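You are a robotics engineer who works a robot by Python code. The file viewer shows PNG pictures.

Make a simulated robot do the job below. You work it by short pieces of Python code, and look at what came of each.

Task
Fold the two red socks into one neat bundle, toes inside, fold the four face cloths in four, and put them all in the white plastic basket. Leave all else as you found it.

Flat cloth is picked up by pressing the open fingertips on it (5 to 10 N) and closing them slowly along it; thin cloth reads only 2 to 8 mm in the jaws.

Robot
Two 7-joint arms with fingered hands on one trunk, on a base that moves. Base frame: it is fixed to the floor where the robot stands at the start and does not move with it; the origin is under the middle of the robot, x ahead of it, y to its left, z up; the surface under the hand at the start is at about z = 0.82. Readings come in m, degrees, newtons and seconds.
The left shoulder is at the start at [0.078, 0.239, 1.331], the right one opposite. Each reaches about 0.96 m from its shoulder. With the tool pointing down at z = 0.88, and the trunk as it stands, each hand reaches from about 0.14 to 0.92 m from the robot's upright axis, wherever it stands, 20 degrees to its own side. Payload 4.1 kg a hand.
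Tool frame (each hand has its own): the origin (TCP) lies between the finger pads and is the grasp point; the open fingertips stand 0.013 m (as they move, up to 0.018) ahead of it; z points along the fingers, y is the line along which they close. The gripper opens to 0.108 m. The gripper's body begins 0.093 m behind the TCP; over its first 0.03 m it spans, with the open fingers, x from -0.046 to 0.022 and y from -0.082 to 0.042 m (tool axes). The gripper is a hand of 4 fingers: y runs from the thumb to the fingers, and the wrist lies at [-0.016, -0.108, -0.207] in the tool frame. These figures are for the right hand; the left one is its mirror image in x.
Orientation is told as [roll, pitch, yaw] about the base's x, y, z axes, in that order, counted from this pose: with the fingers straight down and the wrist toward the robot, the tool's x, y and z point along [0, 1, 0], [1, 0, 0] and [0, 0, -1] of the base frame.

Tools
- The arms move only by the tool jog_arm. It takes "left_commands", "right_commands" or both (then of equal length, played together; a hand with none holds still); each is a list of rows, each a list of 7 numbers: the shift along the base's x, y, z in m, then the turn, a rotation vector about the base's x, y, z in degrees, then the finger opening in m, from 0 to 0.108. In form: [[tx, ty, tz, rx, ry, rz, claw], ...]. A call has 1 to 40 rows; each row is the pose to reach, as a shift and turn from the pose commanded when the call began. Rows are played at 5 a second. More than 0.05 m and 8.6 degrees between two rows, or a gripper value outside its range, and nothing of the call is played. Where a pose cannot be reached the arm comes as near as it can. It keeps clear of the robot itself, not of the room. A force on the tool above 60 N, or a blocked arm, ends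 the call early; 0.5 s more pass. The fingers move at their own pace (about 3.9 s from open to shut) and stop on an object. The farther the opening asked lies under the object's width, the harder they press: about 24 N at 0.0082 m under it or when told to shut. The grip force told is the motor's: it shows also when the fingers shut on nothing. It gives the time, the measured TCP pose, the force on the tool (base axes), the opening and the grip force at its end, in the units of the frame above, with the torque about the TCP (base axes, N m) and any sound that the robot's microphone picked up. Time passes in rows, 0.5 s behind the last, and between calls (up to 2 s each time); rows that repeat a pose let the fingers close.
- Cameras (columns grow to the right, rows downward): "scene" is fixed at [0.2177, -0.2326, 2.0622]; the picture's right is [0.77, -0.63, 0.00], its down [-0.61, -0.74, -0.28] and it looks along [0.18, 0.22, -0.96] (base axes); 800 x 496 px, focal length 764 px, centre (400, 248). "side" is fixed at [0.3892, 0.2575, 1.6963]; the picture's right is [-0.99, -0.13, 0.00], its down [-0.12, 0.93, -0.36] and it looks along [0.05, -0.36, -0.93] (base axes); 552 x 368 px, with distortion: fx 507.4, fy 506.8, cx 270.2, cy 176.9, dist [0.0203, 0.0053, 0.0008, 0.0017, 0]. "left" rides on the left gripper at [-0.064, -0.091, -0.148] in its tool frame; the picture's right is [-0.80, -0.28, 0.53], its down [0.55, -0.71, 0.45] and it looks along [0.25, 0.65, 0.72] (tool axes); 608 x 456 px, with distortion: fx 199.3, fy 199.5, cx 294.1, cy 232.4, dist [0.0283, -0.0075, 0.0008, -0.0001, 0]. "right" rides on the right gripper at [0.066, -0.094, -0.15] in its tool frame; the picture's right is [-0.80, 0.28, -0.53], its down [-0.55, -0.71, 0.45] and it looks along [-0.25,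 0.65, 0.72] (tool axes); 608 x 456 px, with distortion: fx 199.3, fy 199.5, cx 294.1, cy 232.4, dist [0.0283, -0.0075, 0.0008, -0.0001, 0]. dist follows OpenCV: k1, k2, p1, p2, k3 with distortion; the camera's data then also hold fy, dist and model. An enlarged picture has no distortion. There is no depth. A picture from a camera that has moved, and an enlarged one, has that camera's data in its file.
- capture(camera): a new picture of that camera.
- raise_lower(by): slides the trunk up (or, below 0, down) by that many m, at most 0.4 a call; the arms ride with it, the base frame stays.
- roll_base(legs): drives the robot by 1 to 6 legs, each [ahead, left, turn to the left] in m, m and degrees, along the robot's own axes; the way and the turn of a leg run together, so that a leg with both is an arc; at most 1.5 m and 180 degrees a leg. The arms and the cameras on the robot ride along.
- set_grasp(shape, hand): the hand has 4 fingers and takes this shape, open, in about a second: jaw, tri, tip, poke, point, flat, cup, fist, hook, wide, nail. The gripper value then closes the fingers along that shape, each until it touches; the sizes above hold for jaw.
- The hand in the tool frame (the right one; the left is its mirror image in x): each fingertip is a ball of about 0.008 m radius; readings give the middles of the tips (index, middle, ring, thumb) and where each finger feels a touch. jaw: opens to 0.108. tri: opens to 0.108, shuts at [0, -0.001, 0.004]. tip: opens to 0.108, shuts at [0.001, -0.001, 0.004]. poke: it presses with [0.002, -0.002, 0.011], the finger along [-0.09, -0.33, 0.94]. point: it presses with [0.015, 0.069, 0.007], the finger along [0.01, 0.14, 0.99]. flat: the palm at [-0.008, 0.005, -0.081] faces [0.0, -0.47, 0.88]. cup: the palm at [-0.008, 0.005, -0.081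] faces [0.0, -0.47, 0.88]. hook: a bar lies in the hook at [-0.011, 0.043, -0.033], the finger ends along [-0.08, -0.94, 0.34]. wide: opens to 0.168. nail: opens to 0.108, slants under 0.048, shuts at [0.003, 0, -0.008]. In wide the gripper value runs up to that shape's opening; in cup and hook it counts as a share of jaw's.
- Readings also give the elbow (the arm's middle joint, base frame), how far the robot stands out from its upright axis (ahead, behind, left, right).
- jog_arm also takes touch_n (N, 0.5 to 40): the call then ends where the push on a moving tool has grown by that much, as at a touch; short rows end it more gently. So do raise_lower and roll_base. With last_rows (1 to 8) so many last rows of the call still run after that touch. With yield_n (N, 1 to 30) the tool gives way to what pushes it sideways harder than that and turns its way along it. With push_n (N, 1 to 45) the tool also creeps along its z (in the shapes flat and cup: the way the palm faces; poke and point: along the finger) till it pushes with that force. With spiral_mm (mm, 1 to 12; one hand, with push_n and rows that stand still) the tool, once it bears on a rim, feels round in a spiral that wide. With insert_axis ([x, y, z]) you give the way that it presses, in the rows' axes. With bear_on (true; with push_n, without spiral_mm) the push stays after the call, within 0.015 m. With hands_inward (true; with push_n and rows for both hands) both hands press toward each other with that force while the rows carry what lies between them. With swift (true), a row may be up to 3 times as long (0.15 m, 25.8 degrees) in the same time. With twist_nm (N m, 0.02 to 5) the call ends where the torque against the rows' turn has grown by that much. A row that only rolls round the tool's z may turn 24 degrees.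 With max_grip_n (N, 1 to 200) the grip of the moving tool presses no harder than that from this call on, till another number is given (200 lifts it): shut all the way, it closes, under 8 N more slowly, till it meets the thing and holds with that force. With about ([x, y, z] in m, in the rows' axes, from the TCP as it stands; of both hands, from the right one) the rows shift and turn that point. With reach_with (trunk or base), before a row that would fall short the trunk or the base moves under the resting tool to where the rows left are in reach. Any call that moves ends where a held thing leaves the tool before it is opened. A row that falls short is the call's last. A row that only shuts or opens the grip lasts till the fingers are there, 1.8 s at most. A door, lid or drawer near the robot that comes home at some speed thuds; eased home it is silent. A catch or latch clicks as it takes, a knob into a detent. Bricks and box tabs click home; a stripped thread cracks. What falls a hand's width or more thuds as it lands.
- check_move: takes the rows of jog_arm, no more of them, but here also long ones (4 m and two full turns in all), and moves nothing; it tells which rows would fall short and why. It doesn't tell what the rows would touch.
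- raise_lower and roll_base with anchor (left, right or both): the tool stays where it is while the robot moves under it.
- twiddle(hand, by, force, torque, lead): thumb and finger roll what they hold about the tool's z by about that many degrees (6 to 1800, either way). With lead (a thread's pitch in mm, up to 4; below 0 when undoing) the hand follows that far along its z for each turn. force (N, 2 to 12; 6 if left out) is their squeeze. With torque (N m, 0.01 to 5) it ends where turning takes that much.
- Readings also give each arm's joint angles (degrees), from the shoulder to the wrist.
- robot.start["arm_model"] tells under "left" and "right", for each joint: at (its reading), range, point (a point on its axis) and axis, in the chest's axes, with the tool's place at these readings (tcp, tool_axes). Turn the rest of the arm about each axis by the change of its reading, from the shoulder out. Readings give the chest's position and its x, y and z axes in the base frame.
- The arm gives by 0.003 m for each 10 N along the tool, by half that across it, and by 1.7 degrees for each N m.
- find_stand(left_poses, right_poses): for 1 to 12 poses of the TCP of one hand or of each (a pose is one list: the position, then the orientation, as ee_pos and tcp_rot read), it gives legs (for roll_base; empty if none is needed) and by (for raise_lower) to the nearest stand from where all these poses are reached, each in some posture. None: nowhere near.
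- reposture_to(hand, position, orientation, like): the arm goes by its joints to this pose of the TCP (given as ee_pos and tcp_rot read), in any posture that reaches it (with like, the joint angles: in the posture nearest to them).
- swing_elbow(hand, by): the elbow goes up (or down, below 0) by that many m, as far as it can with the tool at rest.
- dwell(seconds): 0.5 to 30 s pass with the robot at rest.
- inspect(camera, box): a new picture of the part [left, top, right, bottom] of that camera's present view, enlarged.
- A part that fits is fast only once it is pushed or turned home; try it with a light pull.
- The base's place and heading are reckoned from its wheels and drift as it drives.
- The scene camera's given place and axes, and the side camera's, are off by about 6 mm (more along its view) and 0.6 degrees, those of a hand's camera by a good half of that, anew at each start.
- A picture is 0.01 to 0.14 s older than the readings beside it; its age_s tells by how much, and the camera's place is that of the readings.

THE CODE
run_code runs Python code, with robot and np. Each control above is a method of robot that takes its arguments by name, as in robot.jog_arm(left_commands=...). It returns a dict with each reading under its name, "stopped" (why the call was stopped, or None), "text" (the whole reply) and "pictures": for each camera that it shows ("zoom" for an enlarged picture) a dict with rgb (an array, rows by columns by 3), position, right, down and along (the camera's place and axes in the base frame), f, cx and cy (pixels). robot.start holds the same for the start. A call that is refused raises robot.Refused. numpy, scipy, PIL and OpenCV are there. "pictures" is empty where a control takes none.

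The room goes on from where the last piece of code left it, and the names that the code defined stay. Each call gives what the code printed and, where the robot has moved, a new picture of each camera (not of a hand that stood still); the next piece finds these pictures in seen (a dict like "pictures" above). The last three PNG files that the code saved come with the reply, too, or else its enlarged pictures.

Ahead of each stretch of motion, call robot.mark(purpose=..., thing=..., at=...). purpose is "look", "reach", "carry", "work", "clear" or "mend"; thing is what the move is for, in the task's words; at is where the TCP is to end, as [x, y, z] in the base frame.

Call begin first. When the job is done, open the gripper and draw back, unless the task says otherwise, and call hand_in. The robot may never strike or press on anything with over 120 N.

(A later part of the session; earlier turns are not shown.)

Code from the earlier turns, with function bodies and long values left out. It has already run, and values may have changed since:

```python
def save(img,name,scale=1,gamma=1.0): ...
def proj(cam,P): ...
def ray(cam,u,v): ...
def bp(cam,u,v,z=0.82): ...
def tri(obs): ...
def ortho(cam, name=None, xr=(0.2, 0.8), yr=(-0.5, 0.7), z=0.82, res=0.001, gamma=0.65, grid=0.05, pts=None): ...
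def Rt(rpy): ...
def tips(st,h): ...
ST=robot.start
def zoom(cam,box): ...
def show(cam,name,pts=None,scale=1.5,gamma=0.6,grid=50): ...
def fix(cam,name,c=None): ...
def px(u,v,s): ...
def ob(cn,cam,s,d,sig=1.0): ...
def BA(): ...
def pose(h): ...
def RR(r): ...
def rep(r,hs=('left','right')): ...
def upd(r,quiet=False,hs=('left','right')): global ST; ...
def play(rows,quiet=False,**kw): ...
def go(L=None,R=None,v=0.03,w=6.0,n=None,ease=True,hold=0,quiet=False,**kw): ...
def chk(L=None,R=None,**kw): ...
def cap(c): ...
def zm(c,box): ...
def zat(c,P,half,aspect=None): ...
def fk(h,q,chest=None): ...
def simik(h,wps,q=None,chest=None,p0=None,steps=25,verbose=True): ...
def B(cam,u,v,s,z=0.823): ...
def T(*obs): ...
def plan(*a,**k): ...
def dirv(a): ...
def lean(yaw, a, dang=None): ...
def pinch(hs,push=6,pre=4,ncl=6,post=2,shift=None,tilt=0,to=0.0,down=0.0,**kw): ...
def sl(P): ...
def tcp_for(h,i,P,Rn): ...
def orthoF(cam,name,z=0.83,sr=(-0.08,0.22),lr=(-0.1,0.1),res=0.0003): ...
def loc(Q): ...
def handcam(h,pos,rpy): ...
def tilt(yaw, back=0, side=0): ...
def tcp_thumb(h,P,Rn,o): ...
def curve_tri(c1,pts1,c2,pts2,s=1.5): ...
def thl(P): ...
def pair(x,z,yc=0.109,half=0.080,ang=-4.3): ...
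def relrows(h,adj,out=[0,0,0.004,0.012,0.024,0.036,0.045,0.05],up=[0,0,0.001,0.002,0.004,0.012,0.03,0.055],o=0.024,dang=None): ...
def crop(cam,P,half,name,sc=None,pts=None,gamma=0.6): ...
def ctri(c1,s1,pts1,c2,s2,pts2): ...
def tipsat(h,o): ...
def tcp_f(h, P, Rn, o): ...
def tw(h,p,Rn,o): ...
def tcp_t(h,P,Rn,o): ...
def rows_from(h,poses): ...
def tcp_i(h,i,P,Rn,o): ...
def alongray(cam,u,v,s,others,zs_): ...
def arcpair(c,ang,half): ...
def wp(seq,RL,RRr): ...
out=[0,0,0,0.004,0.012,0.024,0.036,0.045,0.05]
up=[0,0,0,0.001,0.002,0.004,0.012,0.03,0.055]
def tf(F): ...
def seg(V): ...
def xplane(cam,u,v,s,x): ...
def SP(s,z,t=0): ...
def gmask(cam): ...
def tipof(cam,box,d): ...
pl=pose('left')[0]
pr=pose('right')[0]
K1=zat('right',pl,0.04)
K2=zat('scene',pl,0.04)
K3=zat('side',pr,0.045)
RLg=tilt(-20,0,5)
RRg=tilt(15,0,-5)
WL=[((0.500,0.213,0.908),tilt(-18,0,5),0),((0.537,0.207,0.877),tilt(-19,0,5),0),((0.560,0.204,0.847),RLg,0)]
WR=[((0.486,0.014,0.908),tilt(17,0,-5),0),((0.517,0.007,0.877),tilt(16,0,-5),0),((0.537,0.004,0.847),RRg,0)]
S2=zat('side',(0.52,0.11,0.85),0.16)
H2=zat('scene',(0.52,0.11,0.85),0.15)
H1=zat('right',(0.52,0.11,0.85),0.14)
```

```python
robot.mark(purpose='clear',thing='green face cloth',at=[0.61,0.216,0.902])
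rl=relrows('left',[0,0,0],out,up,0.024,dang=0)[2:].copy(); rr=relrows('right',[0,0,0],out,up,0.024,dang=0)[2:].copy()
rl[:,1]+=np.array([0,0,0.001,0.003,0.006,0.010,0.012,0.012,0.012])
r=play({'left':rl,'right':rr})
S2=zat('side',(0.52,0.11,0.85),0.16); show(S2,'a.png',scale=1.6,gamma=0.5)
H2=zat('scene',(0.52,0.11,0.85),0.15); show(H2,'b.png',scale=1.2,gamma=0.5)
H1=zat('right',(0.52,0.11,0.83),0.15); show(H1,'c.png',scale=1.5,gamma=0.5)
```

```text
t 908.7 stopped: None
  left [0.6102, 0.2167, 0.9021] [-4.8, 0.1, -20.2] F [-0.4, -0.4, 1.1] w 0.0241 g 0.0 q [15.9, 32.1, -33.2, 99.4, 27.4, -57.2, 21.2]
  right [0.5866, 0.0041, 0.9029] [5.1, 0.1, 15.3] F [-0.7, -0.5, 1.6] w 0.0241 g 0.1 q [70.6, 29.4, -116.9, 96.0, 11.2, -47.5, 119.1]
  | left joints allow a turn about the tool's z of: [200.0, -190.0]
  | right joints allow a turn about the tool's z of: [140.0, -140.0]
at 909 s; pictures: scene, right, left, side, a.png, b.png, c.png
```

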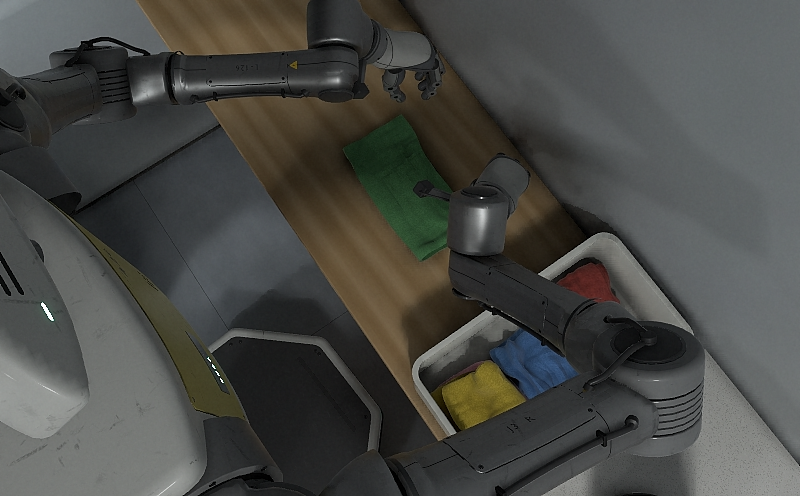

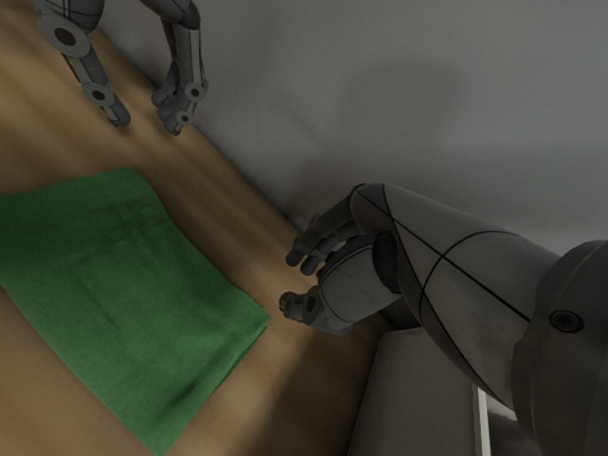

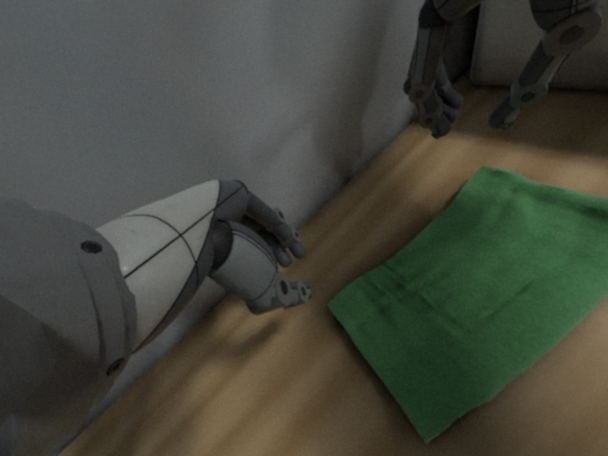

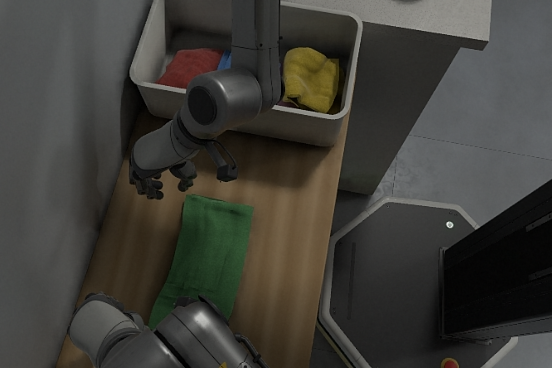

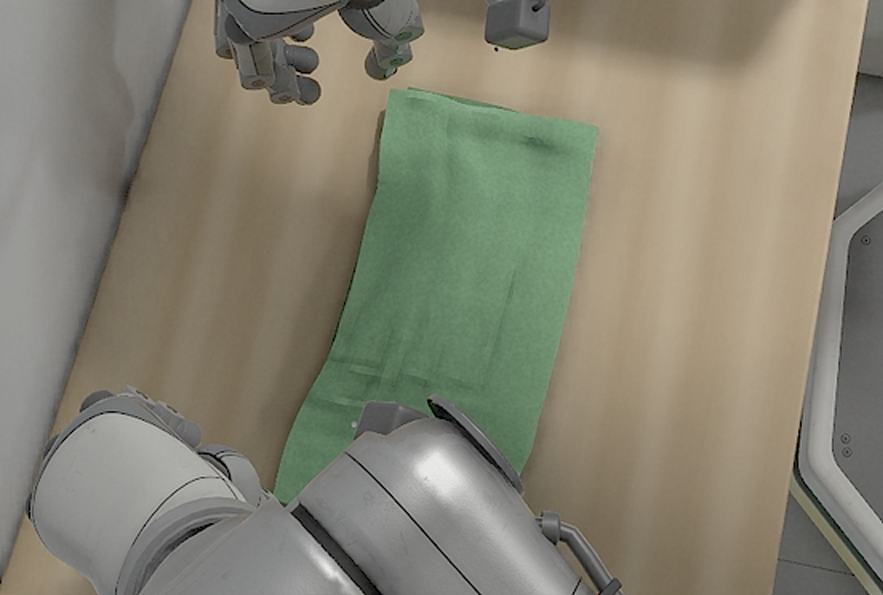

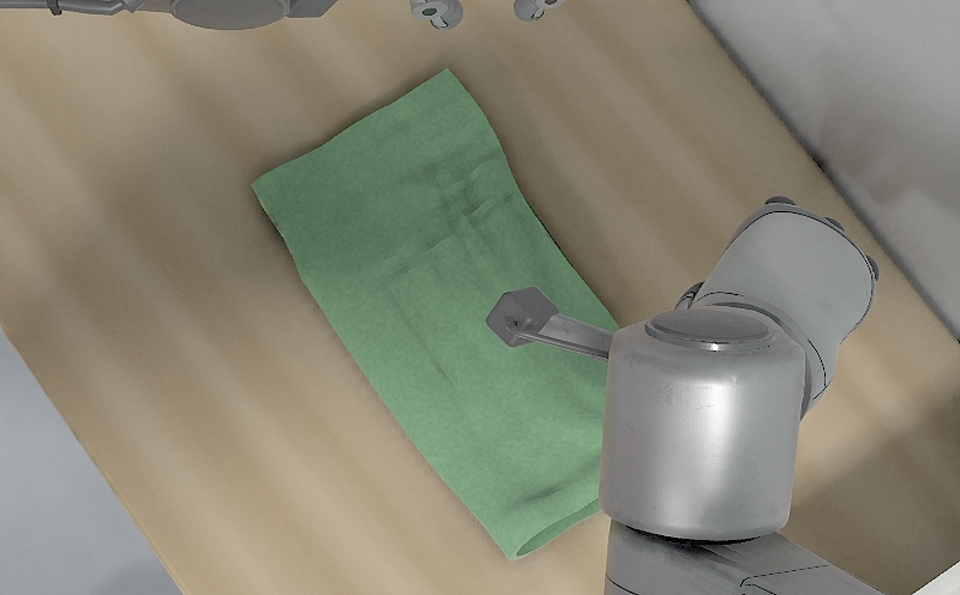

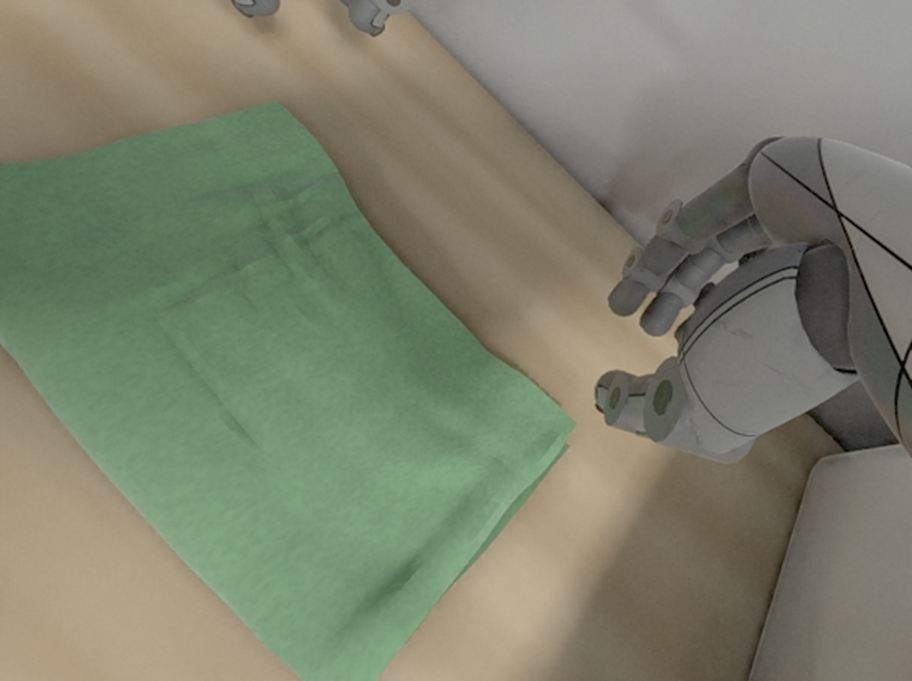

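```python
cs={'FL':B(H2,447,68,1.2,0.83),'NL':B(H2,252,185,1.2,0.838),'NR':B(H2,513,561,1.2,0.832),'NRs':B(S2,598,127,1.6,0.835),'FR':B(S2,390,90,1.6,0.83),'FRlow':B(S2,408,87,1.6,0.823),'farmid':B(S2,349,290,1.6,0.828),'nearmid':B(S2,565,300,1.6,0.832)}
for k,v in cs.items(): print(k,np.round(v,4))
print(T((H2,513,561,1.2),(S2,598,127,1.6)))
Lz=zat('left',(0.53,0.22,0.83),0.09); show(Lz,'a.png',scale=1.5,gamma=0.5)
ortho(H2,'b.png',xr=(0.42,0.62),yr=(-0.04,0.27),z=0.83,res=0.0004,grid=0.02)
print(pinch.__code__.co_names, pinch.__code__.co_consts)
```

```text
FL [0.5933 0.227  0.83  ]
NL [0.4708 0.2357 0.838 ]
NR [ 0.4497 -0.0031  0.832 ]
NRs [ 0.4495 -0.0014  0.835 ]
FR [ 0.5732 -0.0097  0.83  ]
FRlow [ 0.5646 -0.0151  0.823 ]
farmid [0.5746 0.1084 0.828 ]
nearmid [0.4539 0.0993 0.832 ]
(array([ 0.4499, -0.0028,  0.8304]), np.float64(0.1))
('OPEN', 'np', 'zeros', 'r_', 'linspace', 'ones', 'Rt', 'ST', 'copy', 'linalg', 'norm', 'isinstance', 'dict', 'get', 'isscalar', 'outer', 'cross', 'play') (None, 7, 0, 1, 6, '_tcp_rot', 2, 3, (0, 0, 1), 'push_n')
at 909 s; pictures: a.png, b.png
```

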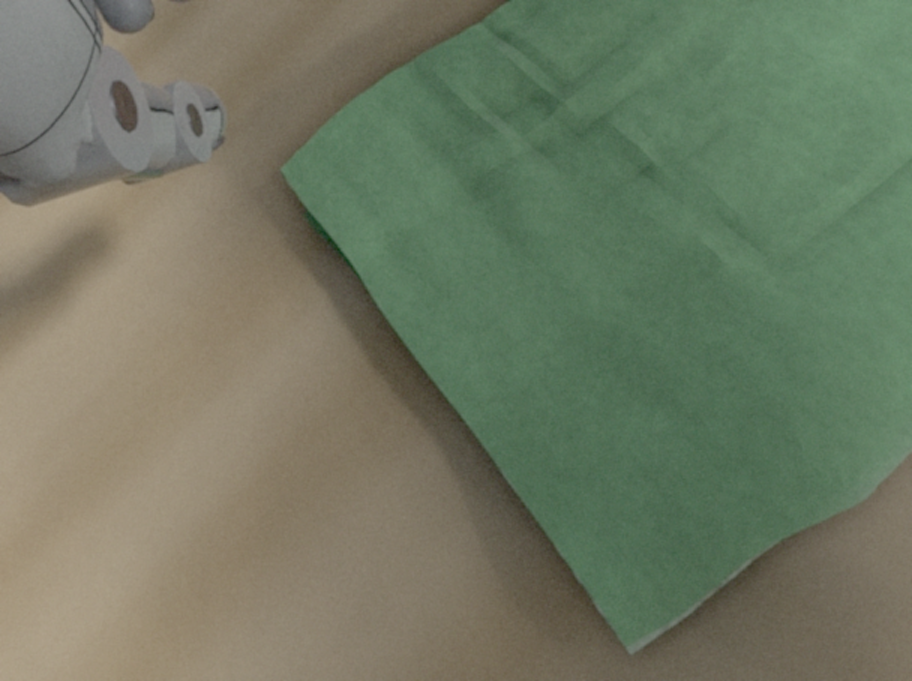

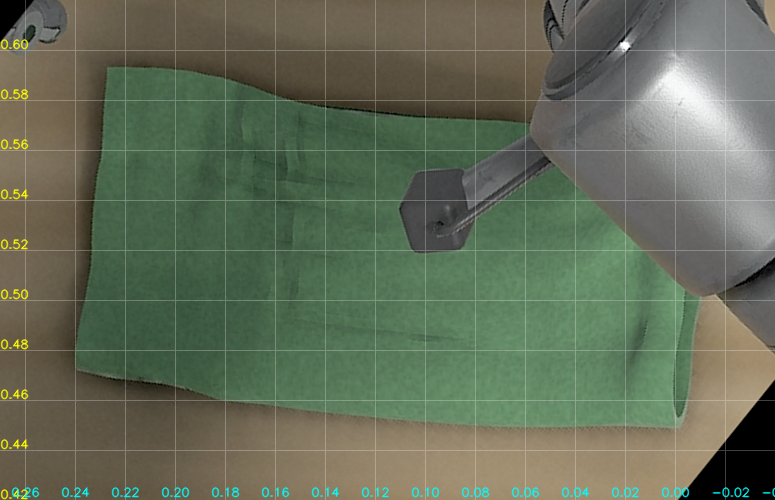

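```python
robot.mark(purpose='reach',thing='green face cloth',at=[0.510,0.1185,0.8365])
RM=lean(85.5,-1)
WR=[((0.555,0.05,0.925),tilt(48,0,-2),0.055),((0.514,0.112,0.885),lean(83,-1),0.086),((0.510,0.1185,0.8365),RM,0.086)]
WL=[((0.57,0.31,0.95),tilt(-15,0,3),0.03),((0.51,0.40,1.0),tilt(-10,0,0),0.036),((0.48,0.43,1.02),tilt(-8,0,0),0.04)]
chk(L=WL,R=WR)
r=go(L=WL,R=WR,v=0.014,w=5)
print(tips(ST,'right'))
S2=zat('side',(0.52,0.11,0.85),0.16); show(S2,'a.png',scale=1.6,gamma=0.5)
H1=zat('right',(0.515,0.115,0.83),0.12); show(H1,'c.png',scale=1.5,gamma=0.5)
```

```text
15 rows
every row is in reach
left fingertips at the last pose, as now bent (base frame): [[0.498, 0.418, 1.016], [0.501, 0.435, 1.016], [0.504, 0.453, 1.02], [0.461, 0.433, 1.017]]
right fingertips at the last pose, as now bent (base frame): [[0.504, 0.138, 0.833], [0.522, 0.138, 0.833], [0.539, 0.136, 0.836], [0.51, 0.098, 0.833]]
t 913.7 stopped: None
  left [0.4804, 0.4293, 1.0199] [-0.3, -0.2, -8.3] F [0.2, -1.4, 0.2] w 0.0395 g 0.1 q [-9.9, 57.0, -8.8, 126.4, 37.0, -60.7, 26.9]
  right [0.5106, 0.1191, 0.8381] [0.0, -0.9, 85.3] F [-1.5, -1.0, 6.5] w 0.0864 g 5.6 q [68.9, 14.2, -122.3, 70.0, -5.1, 2.7, 82.5]
  | left joints allow a turn about the tool's z of: [220.0, -80.0]
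  | right joints allow a turn about the tool's z of: [150.0, -60.0]
[[0.5059 0.1669 0.8336]
 [0.5237 0.1662 0.8346]
 [0.5422 0.1628 0.839 ]
 [0.5115 0.0722 0.8344]]
at 914 s; pictures: scene, right, left, side, a.png, c.png
```

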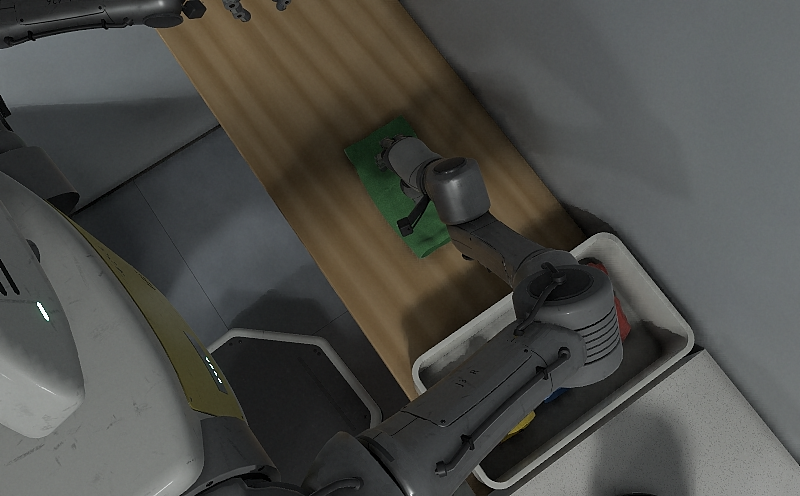

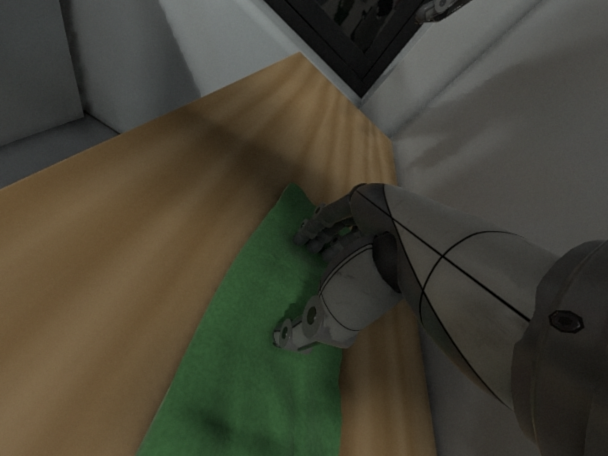

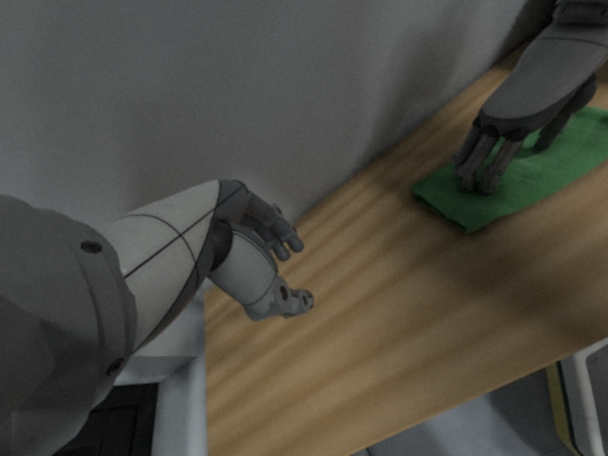

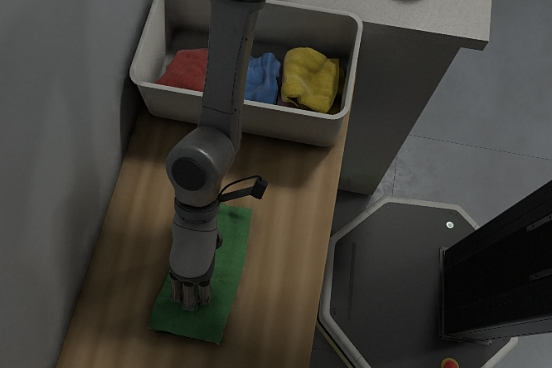

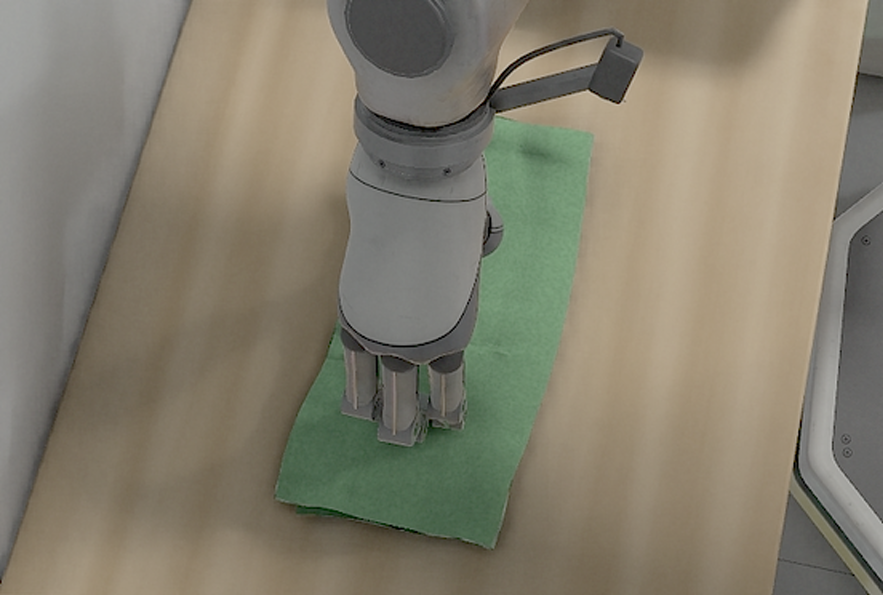

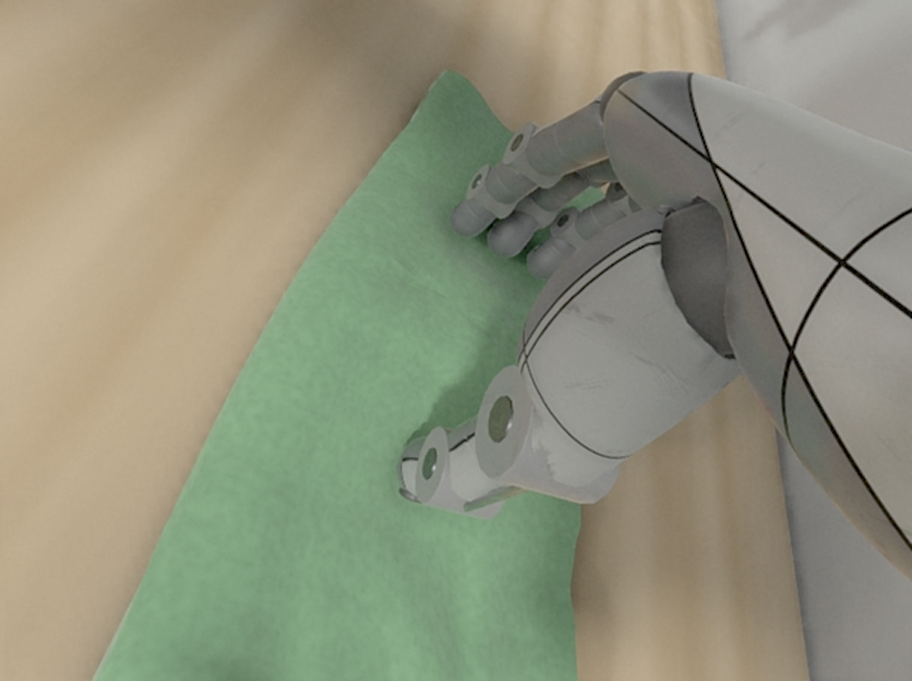

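```python
for k,(u,v,z) in {'FL':(275,497,0.832),'NL':(495,548,0.835),'NR':(593,134,0.833),'FLlow':(297,514,0.823)}.items(): print(k,np.round(B(S2,u,v,1.6,z),4))
robot.mark(purpose='work',thing='green face cloth',at=[0.510,0.1185,0.8365])
r=pinch(['right'],push=8,pre=2,ncl=17,post=2,tilt=-2)
print(tips(ST,'right'))
S2=zat('side',(0.52,0.11,0.85),0.13); show(S2,'a.png',scale=1.6,gamma=0.5)
H1=zat('right',(0.515,0.115,0.84),0.10); show(H1,'c.png',scale=1.5,gamma=0.5)
H3=zat('left',(0.515,0.115,0.84),0.12); show(H3,'b.png',scale=1.5,gamma=0.5)
```

```text
FL [0.5913 0.2228 0.832 ]
NL [0.471  0.2334 0.835 ]
NR [0.4519 0.0025 0.833 ]
FLlow [0.5799 0.2295 0.823 ]
t 918.6 stopped: None
  right [0.5104, 0.1199, 0.8368] [0.0, -3.1, 85.3] F [-0.5, 0.5, 8.5] w 0.0178 g 24.1 q [66.3, 15.4, -119.2, 69.6, -6.4, 3.3, 80.1]
  | left_mean force: [-0.39, -0.98, 1.35]
  | right_mean force: [-0.52, 0.06, 8.99]
  | right joints allow a turn about the tool's z of: [150.0, -60.0]
[[0.5026 0.1374 0.8332]
 [0.5219 0.1378 0.8345]
 [0.5391 0.1344 0.8366]
 [0.5094 0.1117 0.8374]]
at 919 s; pictures: scene, right, side, a.png, c.png, b.png
```

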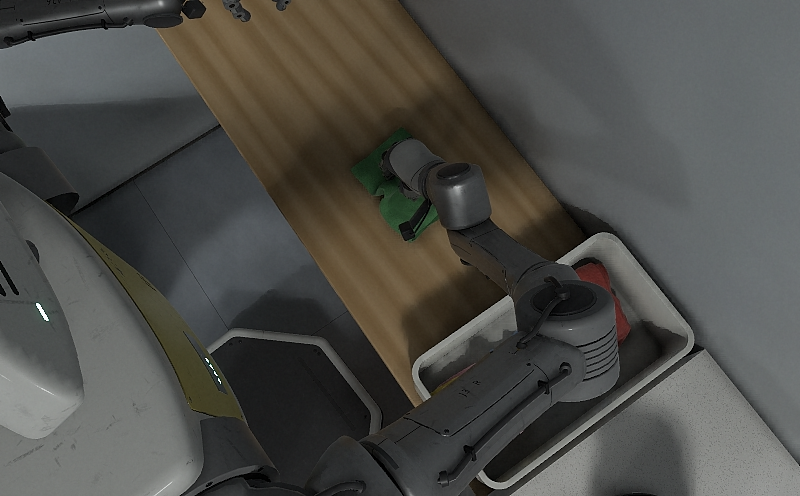

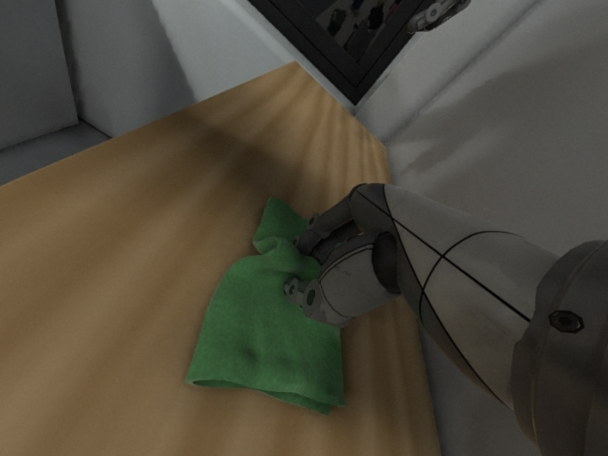

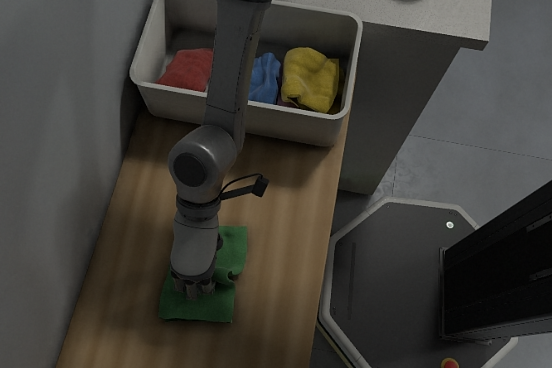

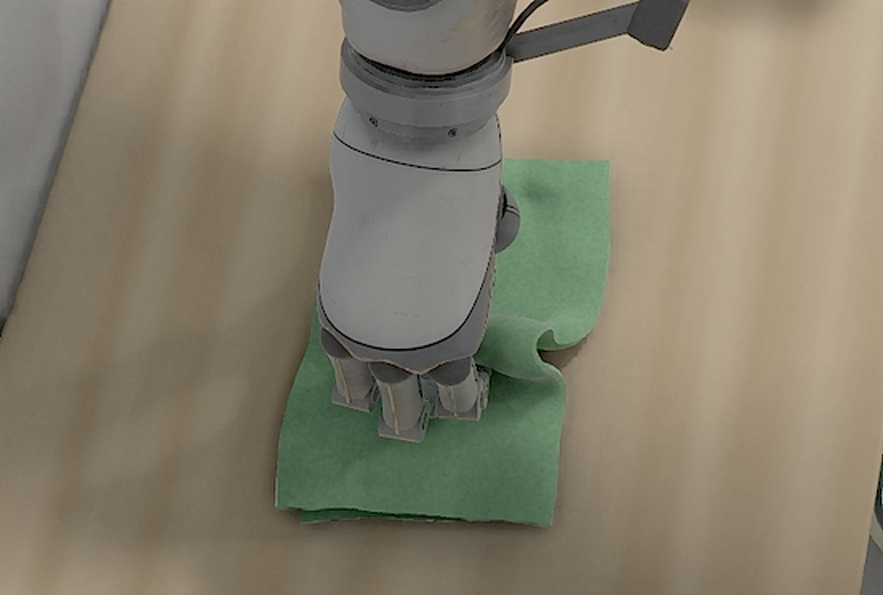

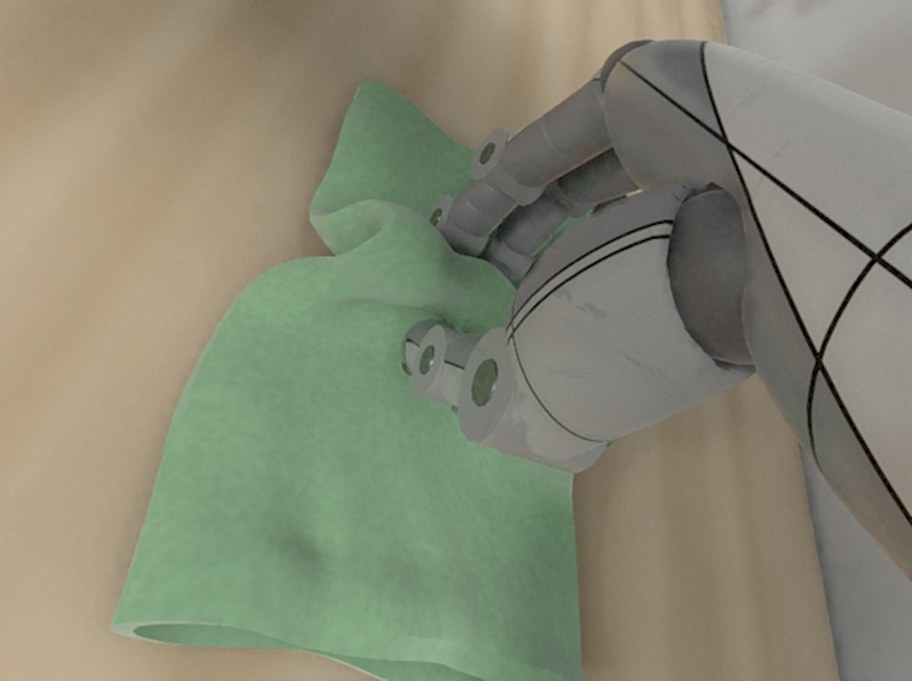

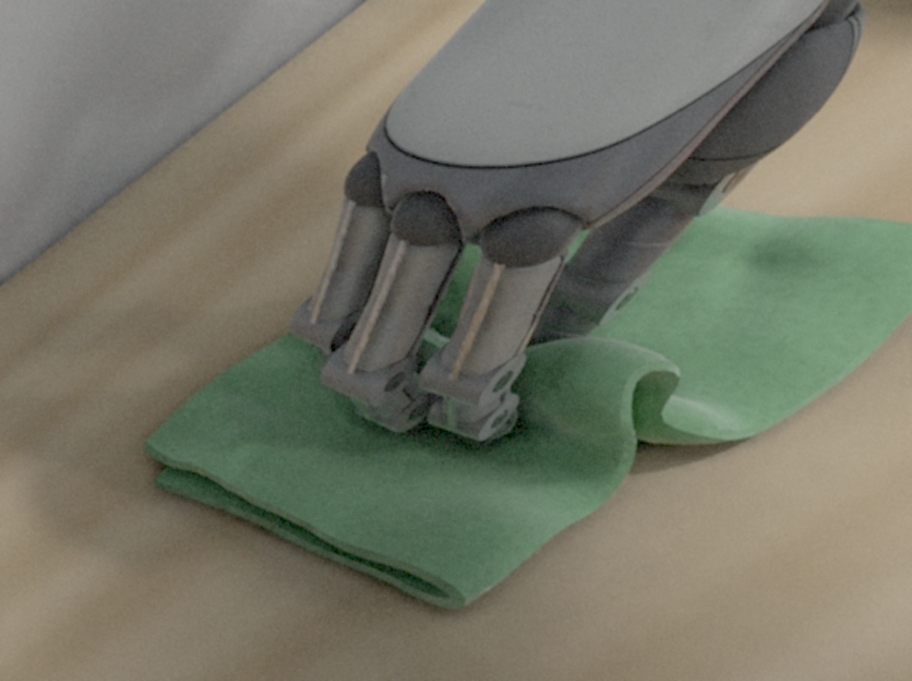

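```python
for k,(u,v,z) in {'FL':(277,507,0.832),'NL':(552,527,0.828),'NR':(609,160,0.833),'FLlow':(302,523,0.823)}.items(): print(k,np.round(B(S2,u,v,1.6,z),4))
robot.mark(purpose='carry',thing='green face cloth',at=[0.475,-0.258,0.882])
W=[((0.5104,0.119,0.87),lean(85,-3),0),((0.51,0.112,0.93),lean(85,-2),0),((0.512,0.09,0.995),lean(80,-1),0)]
r=go(R=W,v=0.015,w=4,max_grip_n=14,hold=2)
print(tips(ST,'right'))
P=pose('right')[0]+[0,0,-0.05]
S2=zat('side',P,0.11); show(S2,'a.png',scale=1.6,gamma=0.5)
H1=zat('right',P,0.10); show(H1,'c.png',scale=1.5,gamma=0.5)
H3=zat('left',P,0.11); show(H3,'b.png',scale=1.5,gamma=0.5)
```

```text
FL [0.5771 0.2059 0.832 ]
NL [0.4578 0.1987 0.828 ]
NR [0.4564 0.0342 0.833 ]
FLlow [0.5669 0.2106 0.823 ]
t 922.1 stopped: None
  right [0.5119, 0.0891, 0.9914] [0.4, -0.9, 79.9] F [0.2, 0.6, -2.0] w 0.0154 g 14.2 q [88.4, 26.9, -124.8, 98.2, 0.0, -7.1, 91.2]
  | left_mean force: [-0.38, 0.21, 1.07]
  | right_mean force: [0.27, 0.35, -1.67]
  | right joints allow a turn about the tool's z of: [150.0, -160.0]
[[0.5066 0.1066 0.9879]
 [0.5234 0.1027 0.9888]
 [0.5418 0.0976 0.9902]
 [0.5093 0.0795 0.9888]]
at 923 s; pictures: scene, right, side, a.png, c.png, b.png
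```

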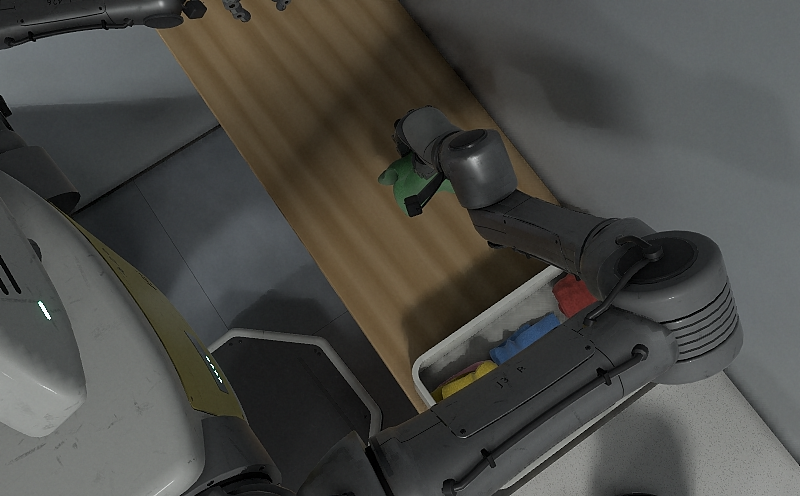

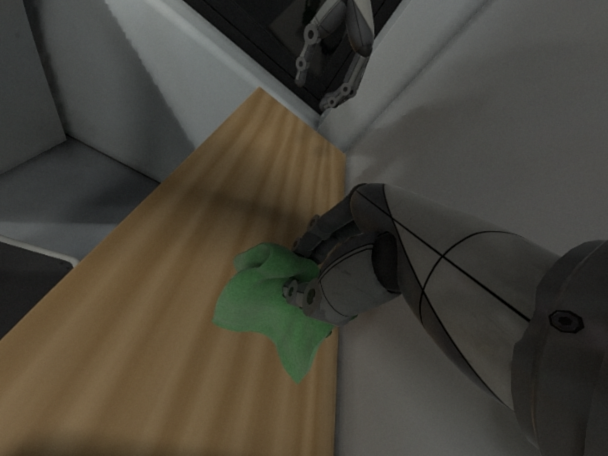

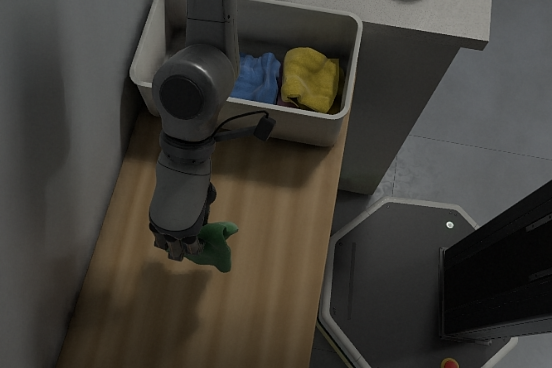

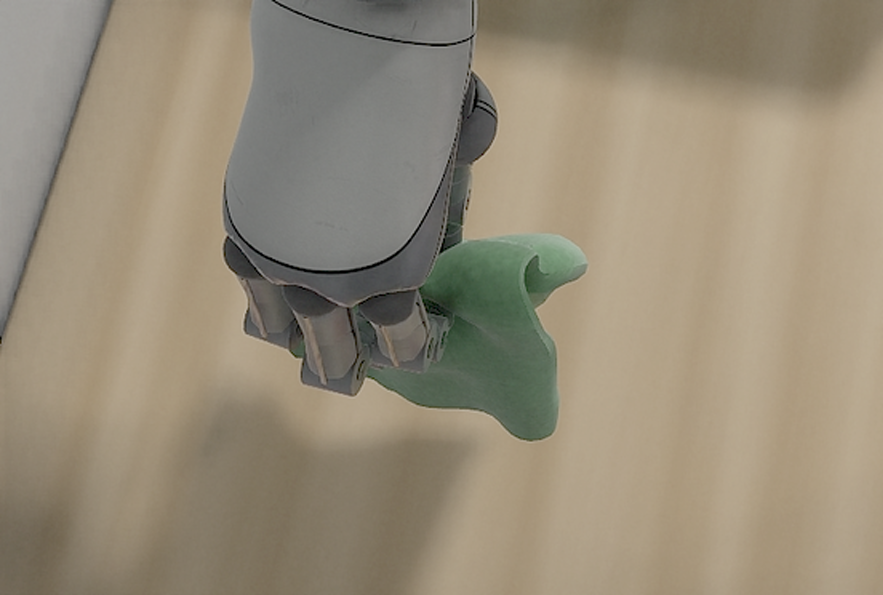

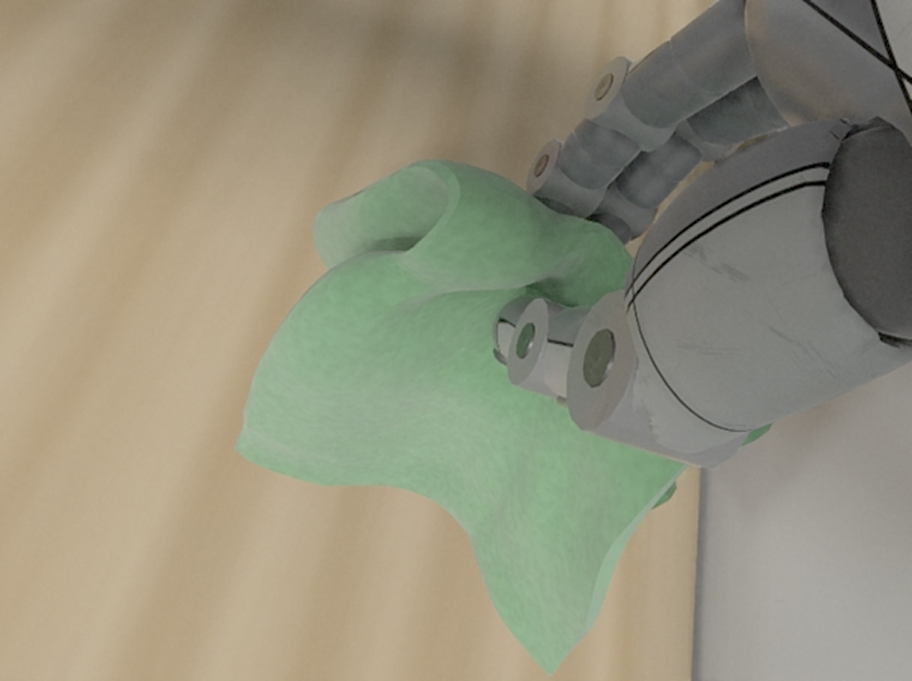

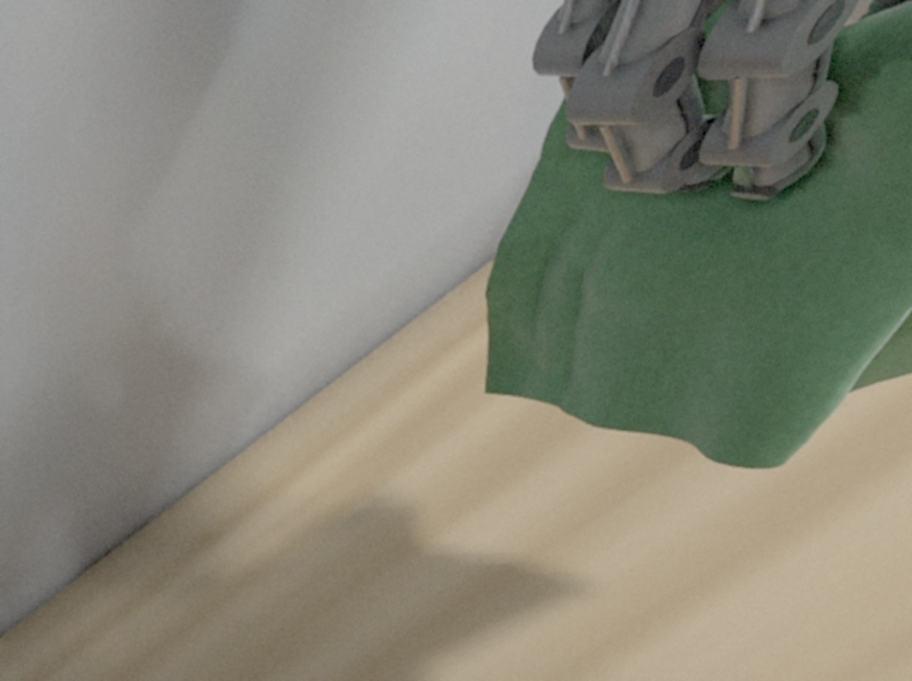

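```python
print('thumb-side fold corner',T((H1,237,447,1.5),(S2,587,265,1.6)),'finger-side fold corner',T((H3,765,465,1.5),(S2,537,439,1.6)))
W=[((0.515,0.0,1.07),lean(60,0),0),((0.52,-0.14,1.09),lean(27,0),0),((0.525,-0.245,1.045),lean(0,0),0)]
chk(R=W)
simik('right',[(w[0],w[1]) for w in W])
```

```text
thumb-side fold corner (array([0.4674, 0.0577, 0.8981]), np.float64(7.7)) finger-side fold corner (array([0.4697, 0.1314, 0.9157]), np.float64(3.7))
16 rows
every row is in reach
right fingertips at the last pose, as now bent (base frame): [[0.54, -0.237, 1.041], [0.541, -0.254, 1.042], [0.538, -0.273, 1.045], [0.515, -0.244, 1.043]]
right [0.515 0.    1.07 ] err 0.000 q [  97.   42. -128.  118.    4.  -22.  100.] elbow [ 0.45  -0.354  1.501] wrist [ 0.475 -0.102  1.277]
right [ 0.52 -0.14  1.09] err 0.000 q [  95.   60. -132.  131.    7.  -42.  112.] elbow [ 0.39  -0.459  1.515] wrist [ 0.431 -0.204  1.297]
right [ 0.525 -0.245  1.045] err 0.000 q [  86.   67. -132.  130.    7.  -55.  125.] elbow [ 0.356 -0.506  1.478] wrist [ 0.417 -0.261  1.252]
at 923 s; pictures: scene, side
```

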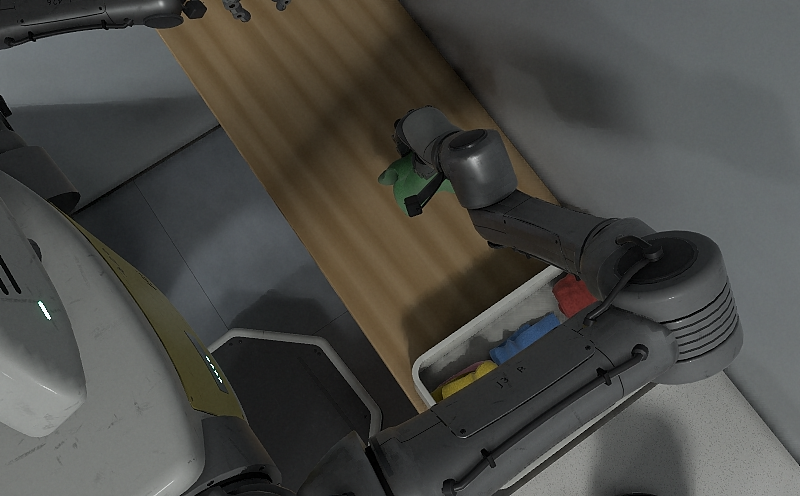

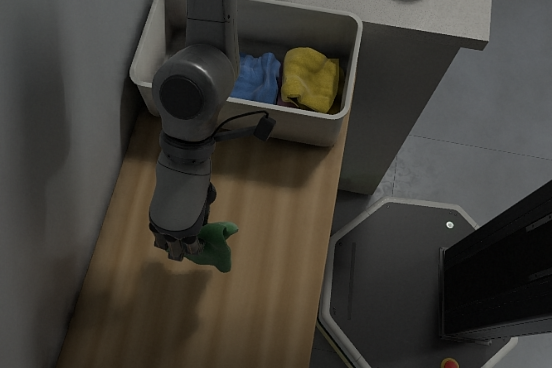

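```python
W=[((0.515,0.0,1.07),lean(60,0),0),((0.52,-0.14,1.085),lean(27,0),0),((0.525,-0.235,1.05),lean(4,0),0),((0.525,-0.252,1.005),lean(-1,0),0)]
r=go(R=W,v=0.022,w=5,hold=2)
P=pose('right')[0]+[-0.01,0,-0.055]
S2=zat('side',P,0.13); show(S2,'a.png',scale=1.6,gamma=0.5)
H1=zat('right',P,0.10); show(H1,'c.png',scale=1.5,gamma=0.5)
H2=zat('scene',P,0.12); show(H2,'b.png',scale=1.2,gamma=0.5)
```

```text
t 927.6 stopped: None
  right [0.5247, -0.2531, 1.005] [-0.5, 0.2, -1.1] F [-0.8, 0.7, -0.2] w 0.0123 g 14.1 q [74.5, 66.3, -123.6, 126.8, 5.1, -57.3, 121.2]
  | left_mean force: [-0.42, -0.14, 0.23]
  | right_mean force: [-1.04, 0.21, 0.08]
  | right joints allow a turn about the tool's z of: [80.0, -360.0]
at 928 s; pictures: scene, right, side, a.png, c.png, b.png
```

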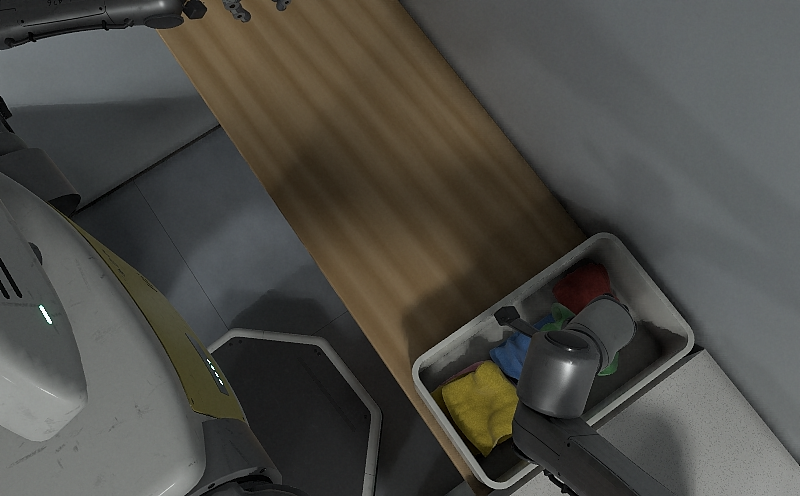

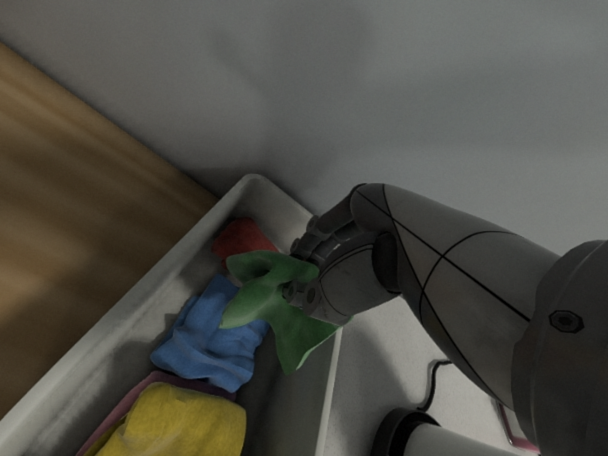

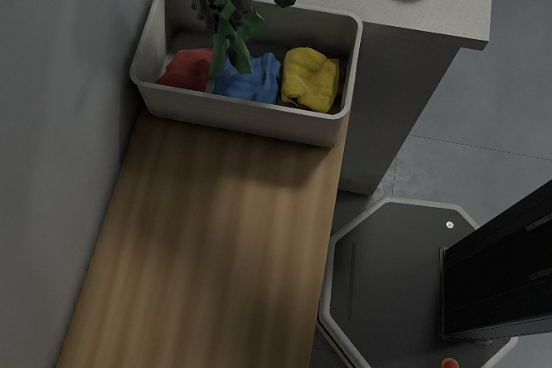

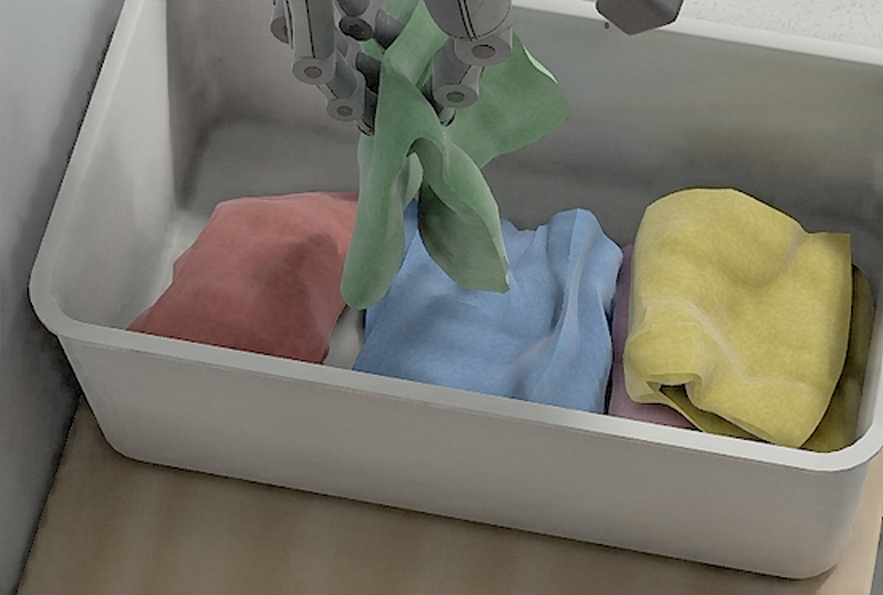

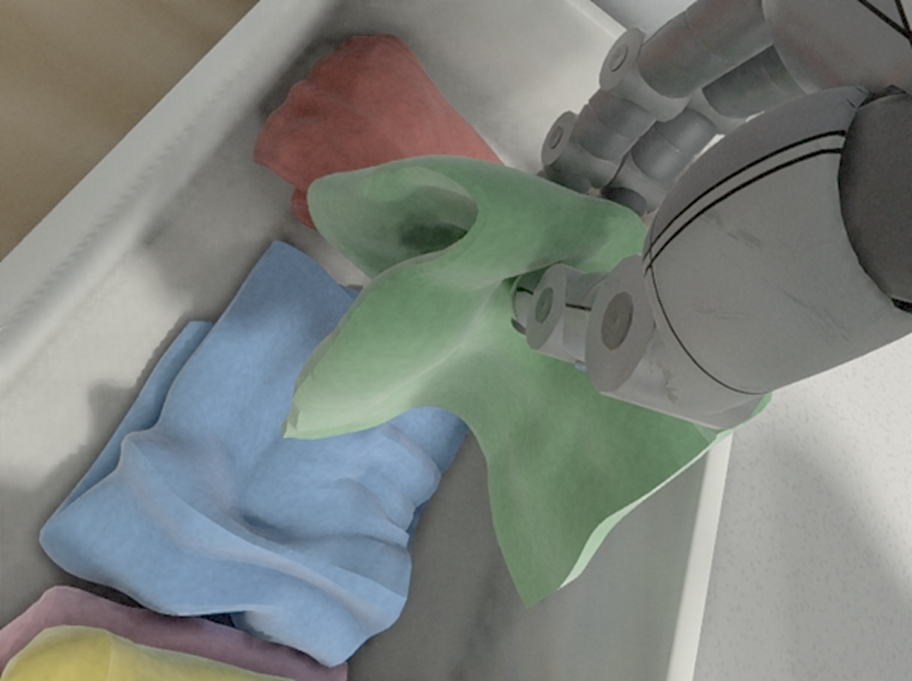

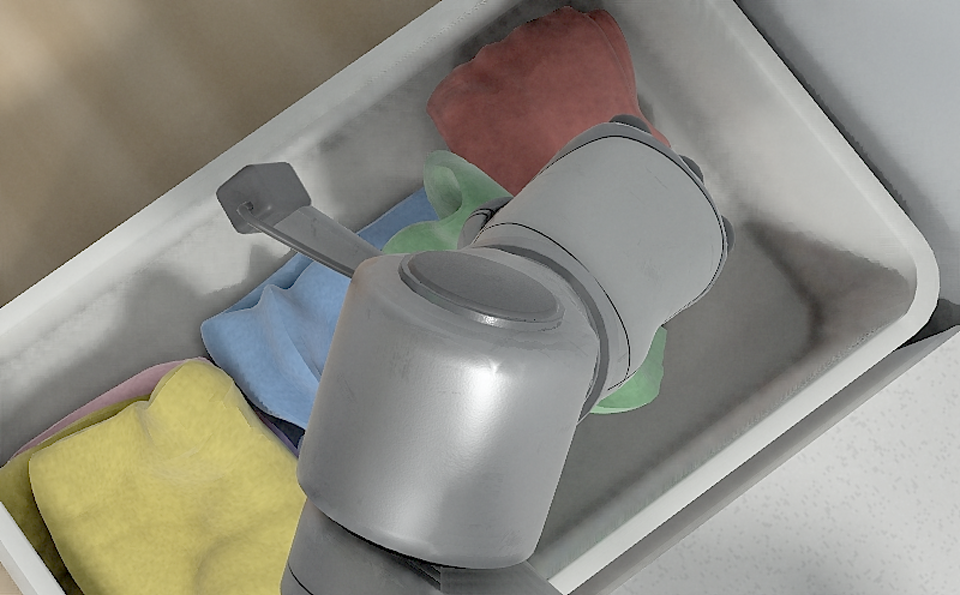

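```python
p=pose('right')[0]
for nm,a,b in [('thumb left',(284,436),(509,290)),('thumb right',(528,605),(570,112)),('finger left',(310,190),(350,305))]:
    q,e=T((H1,a[0],a[1],1.5),(S2,b[0],b[1],1.6)); print(nm,np.round(q,3),np.round(q-p,3),e)
print('blue ridge',T((H1,128,433,1.5),(H2,266,285,1.2)),'blue near left',T((H1,41,540,1.5),(H2,201,325,1.2)))
print('blue right bump',T((H1,400,600,1.5),(S2,580,209,1.6)))
print('yellow top',T((H1,55,627,1.5),(H2,190,360,1.2)))
```

```text
thumb left [ 0.483 -0.229  0.905] [-0.042  0.024 -0.1  ] 1.3
thumb right [ 0.464 -0.303  0.941] [-0.06  -0.05  -0.064] 1.5
finger left [ 0.547 -0.198  0.927] [ 0.023  0.055 -0.078] 3.3
blue ridge (array([ 0.4769, -0.1925,  0.8321]), np.float64(2.7)) blue near left (array([ 0.4419, -0.1877,  0.8333]), np.float64(2.0))
blue right bump (array([ 0.4584, -0.2905,  0.8846]), np.float64(2.3))
yellow top (array([ 0.4239, -0.2001,  0.8656]), np.float64(11.5))
at 928 s; pictures: none, as the robot has not moved
```

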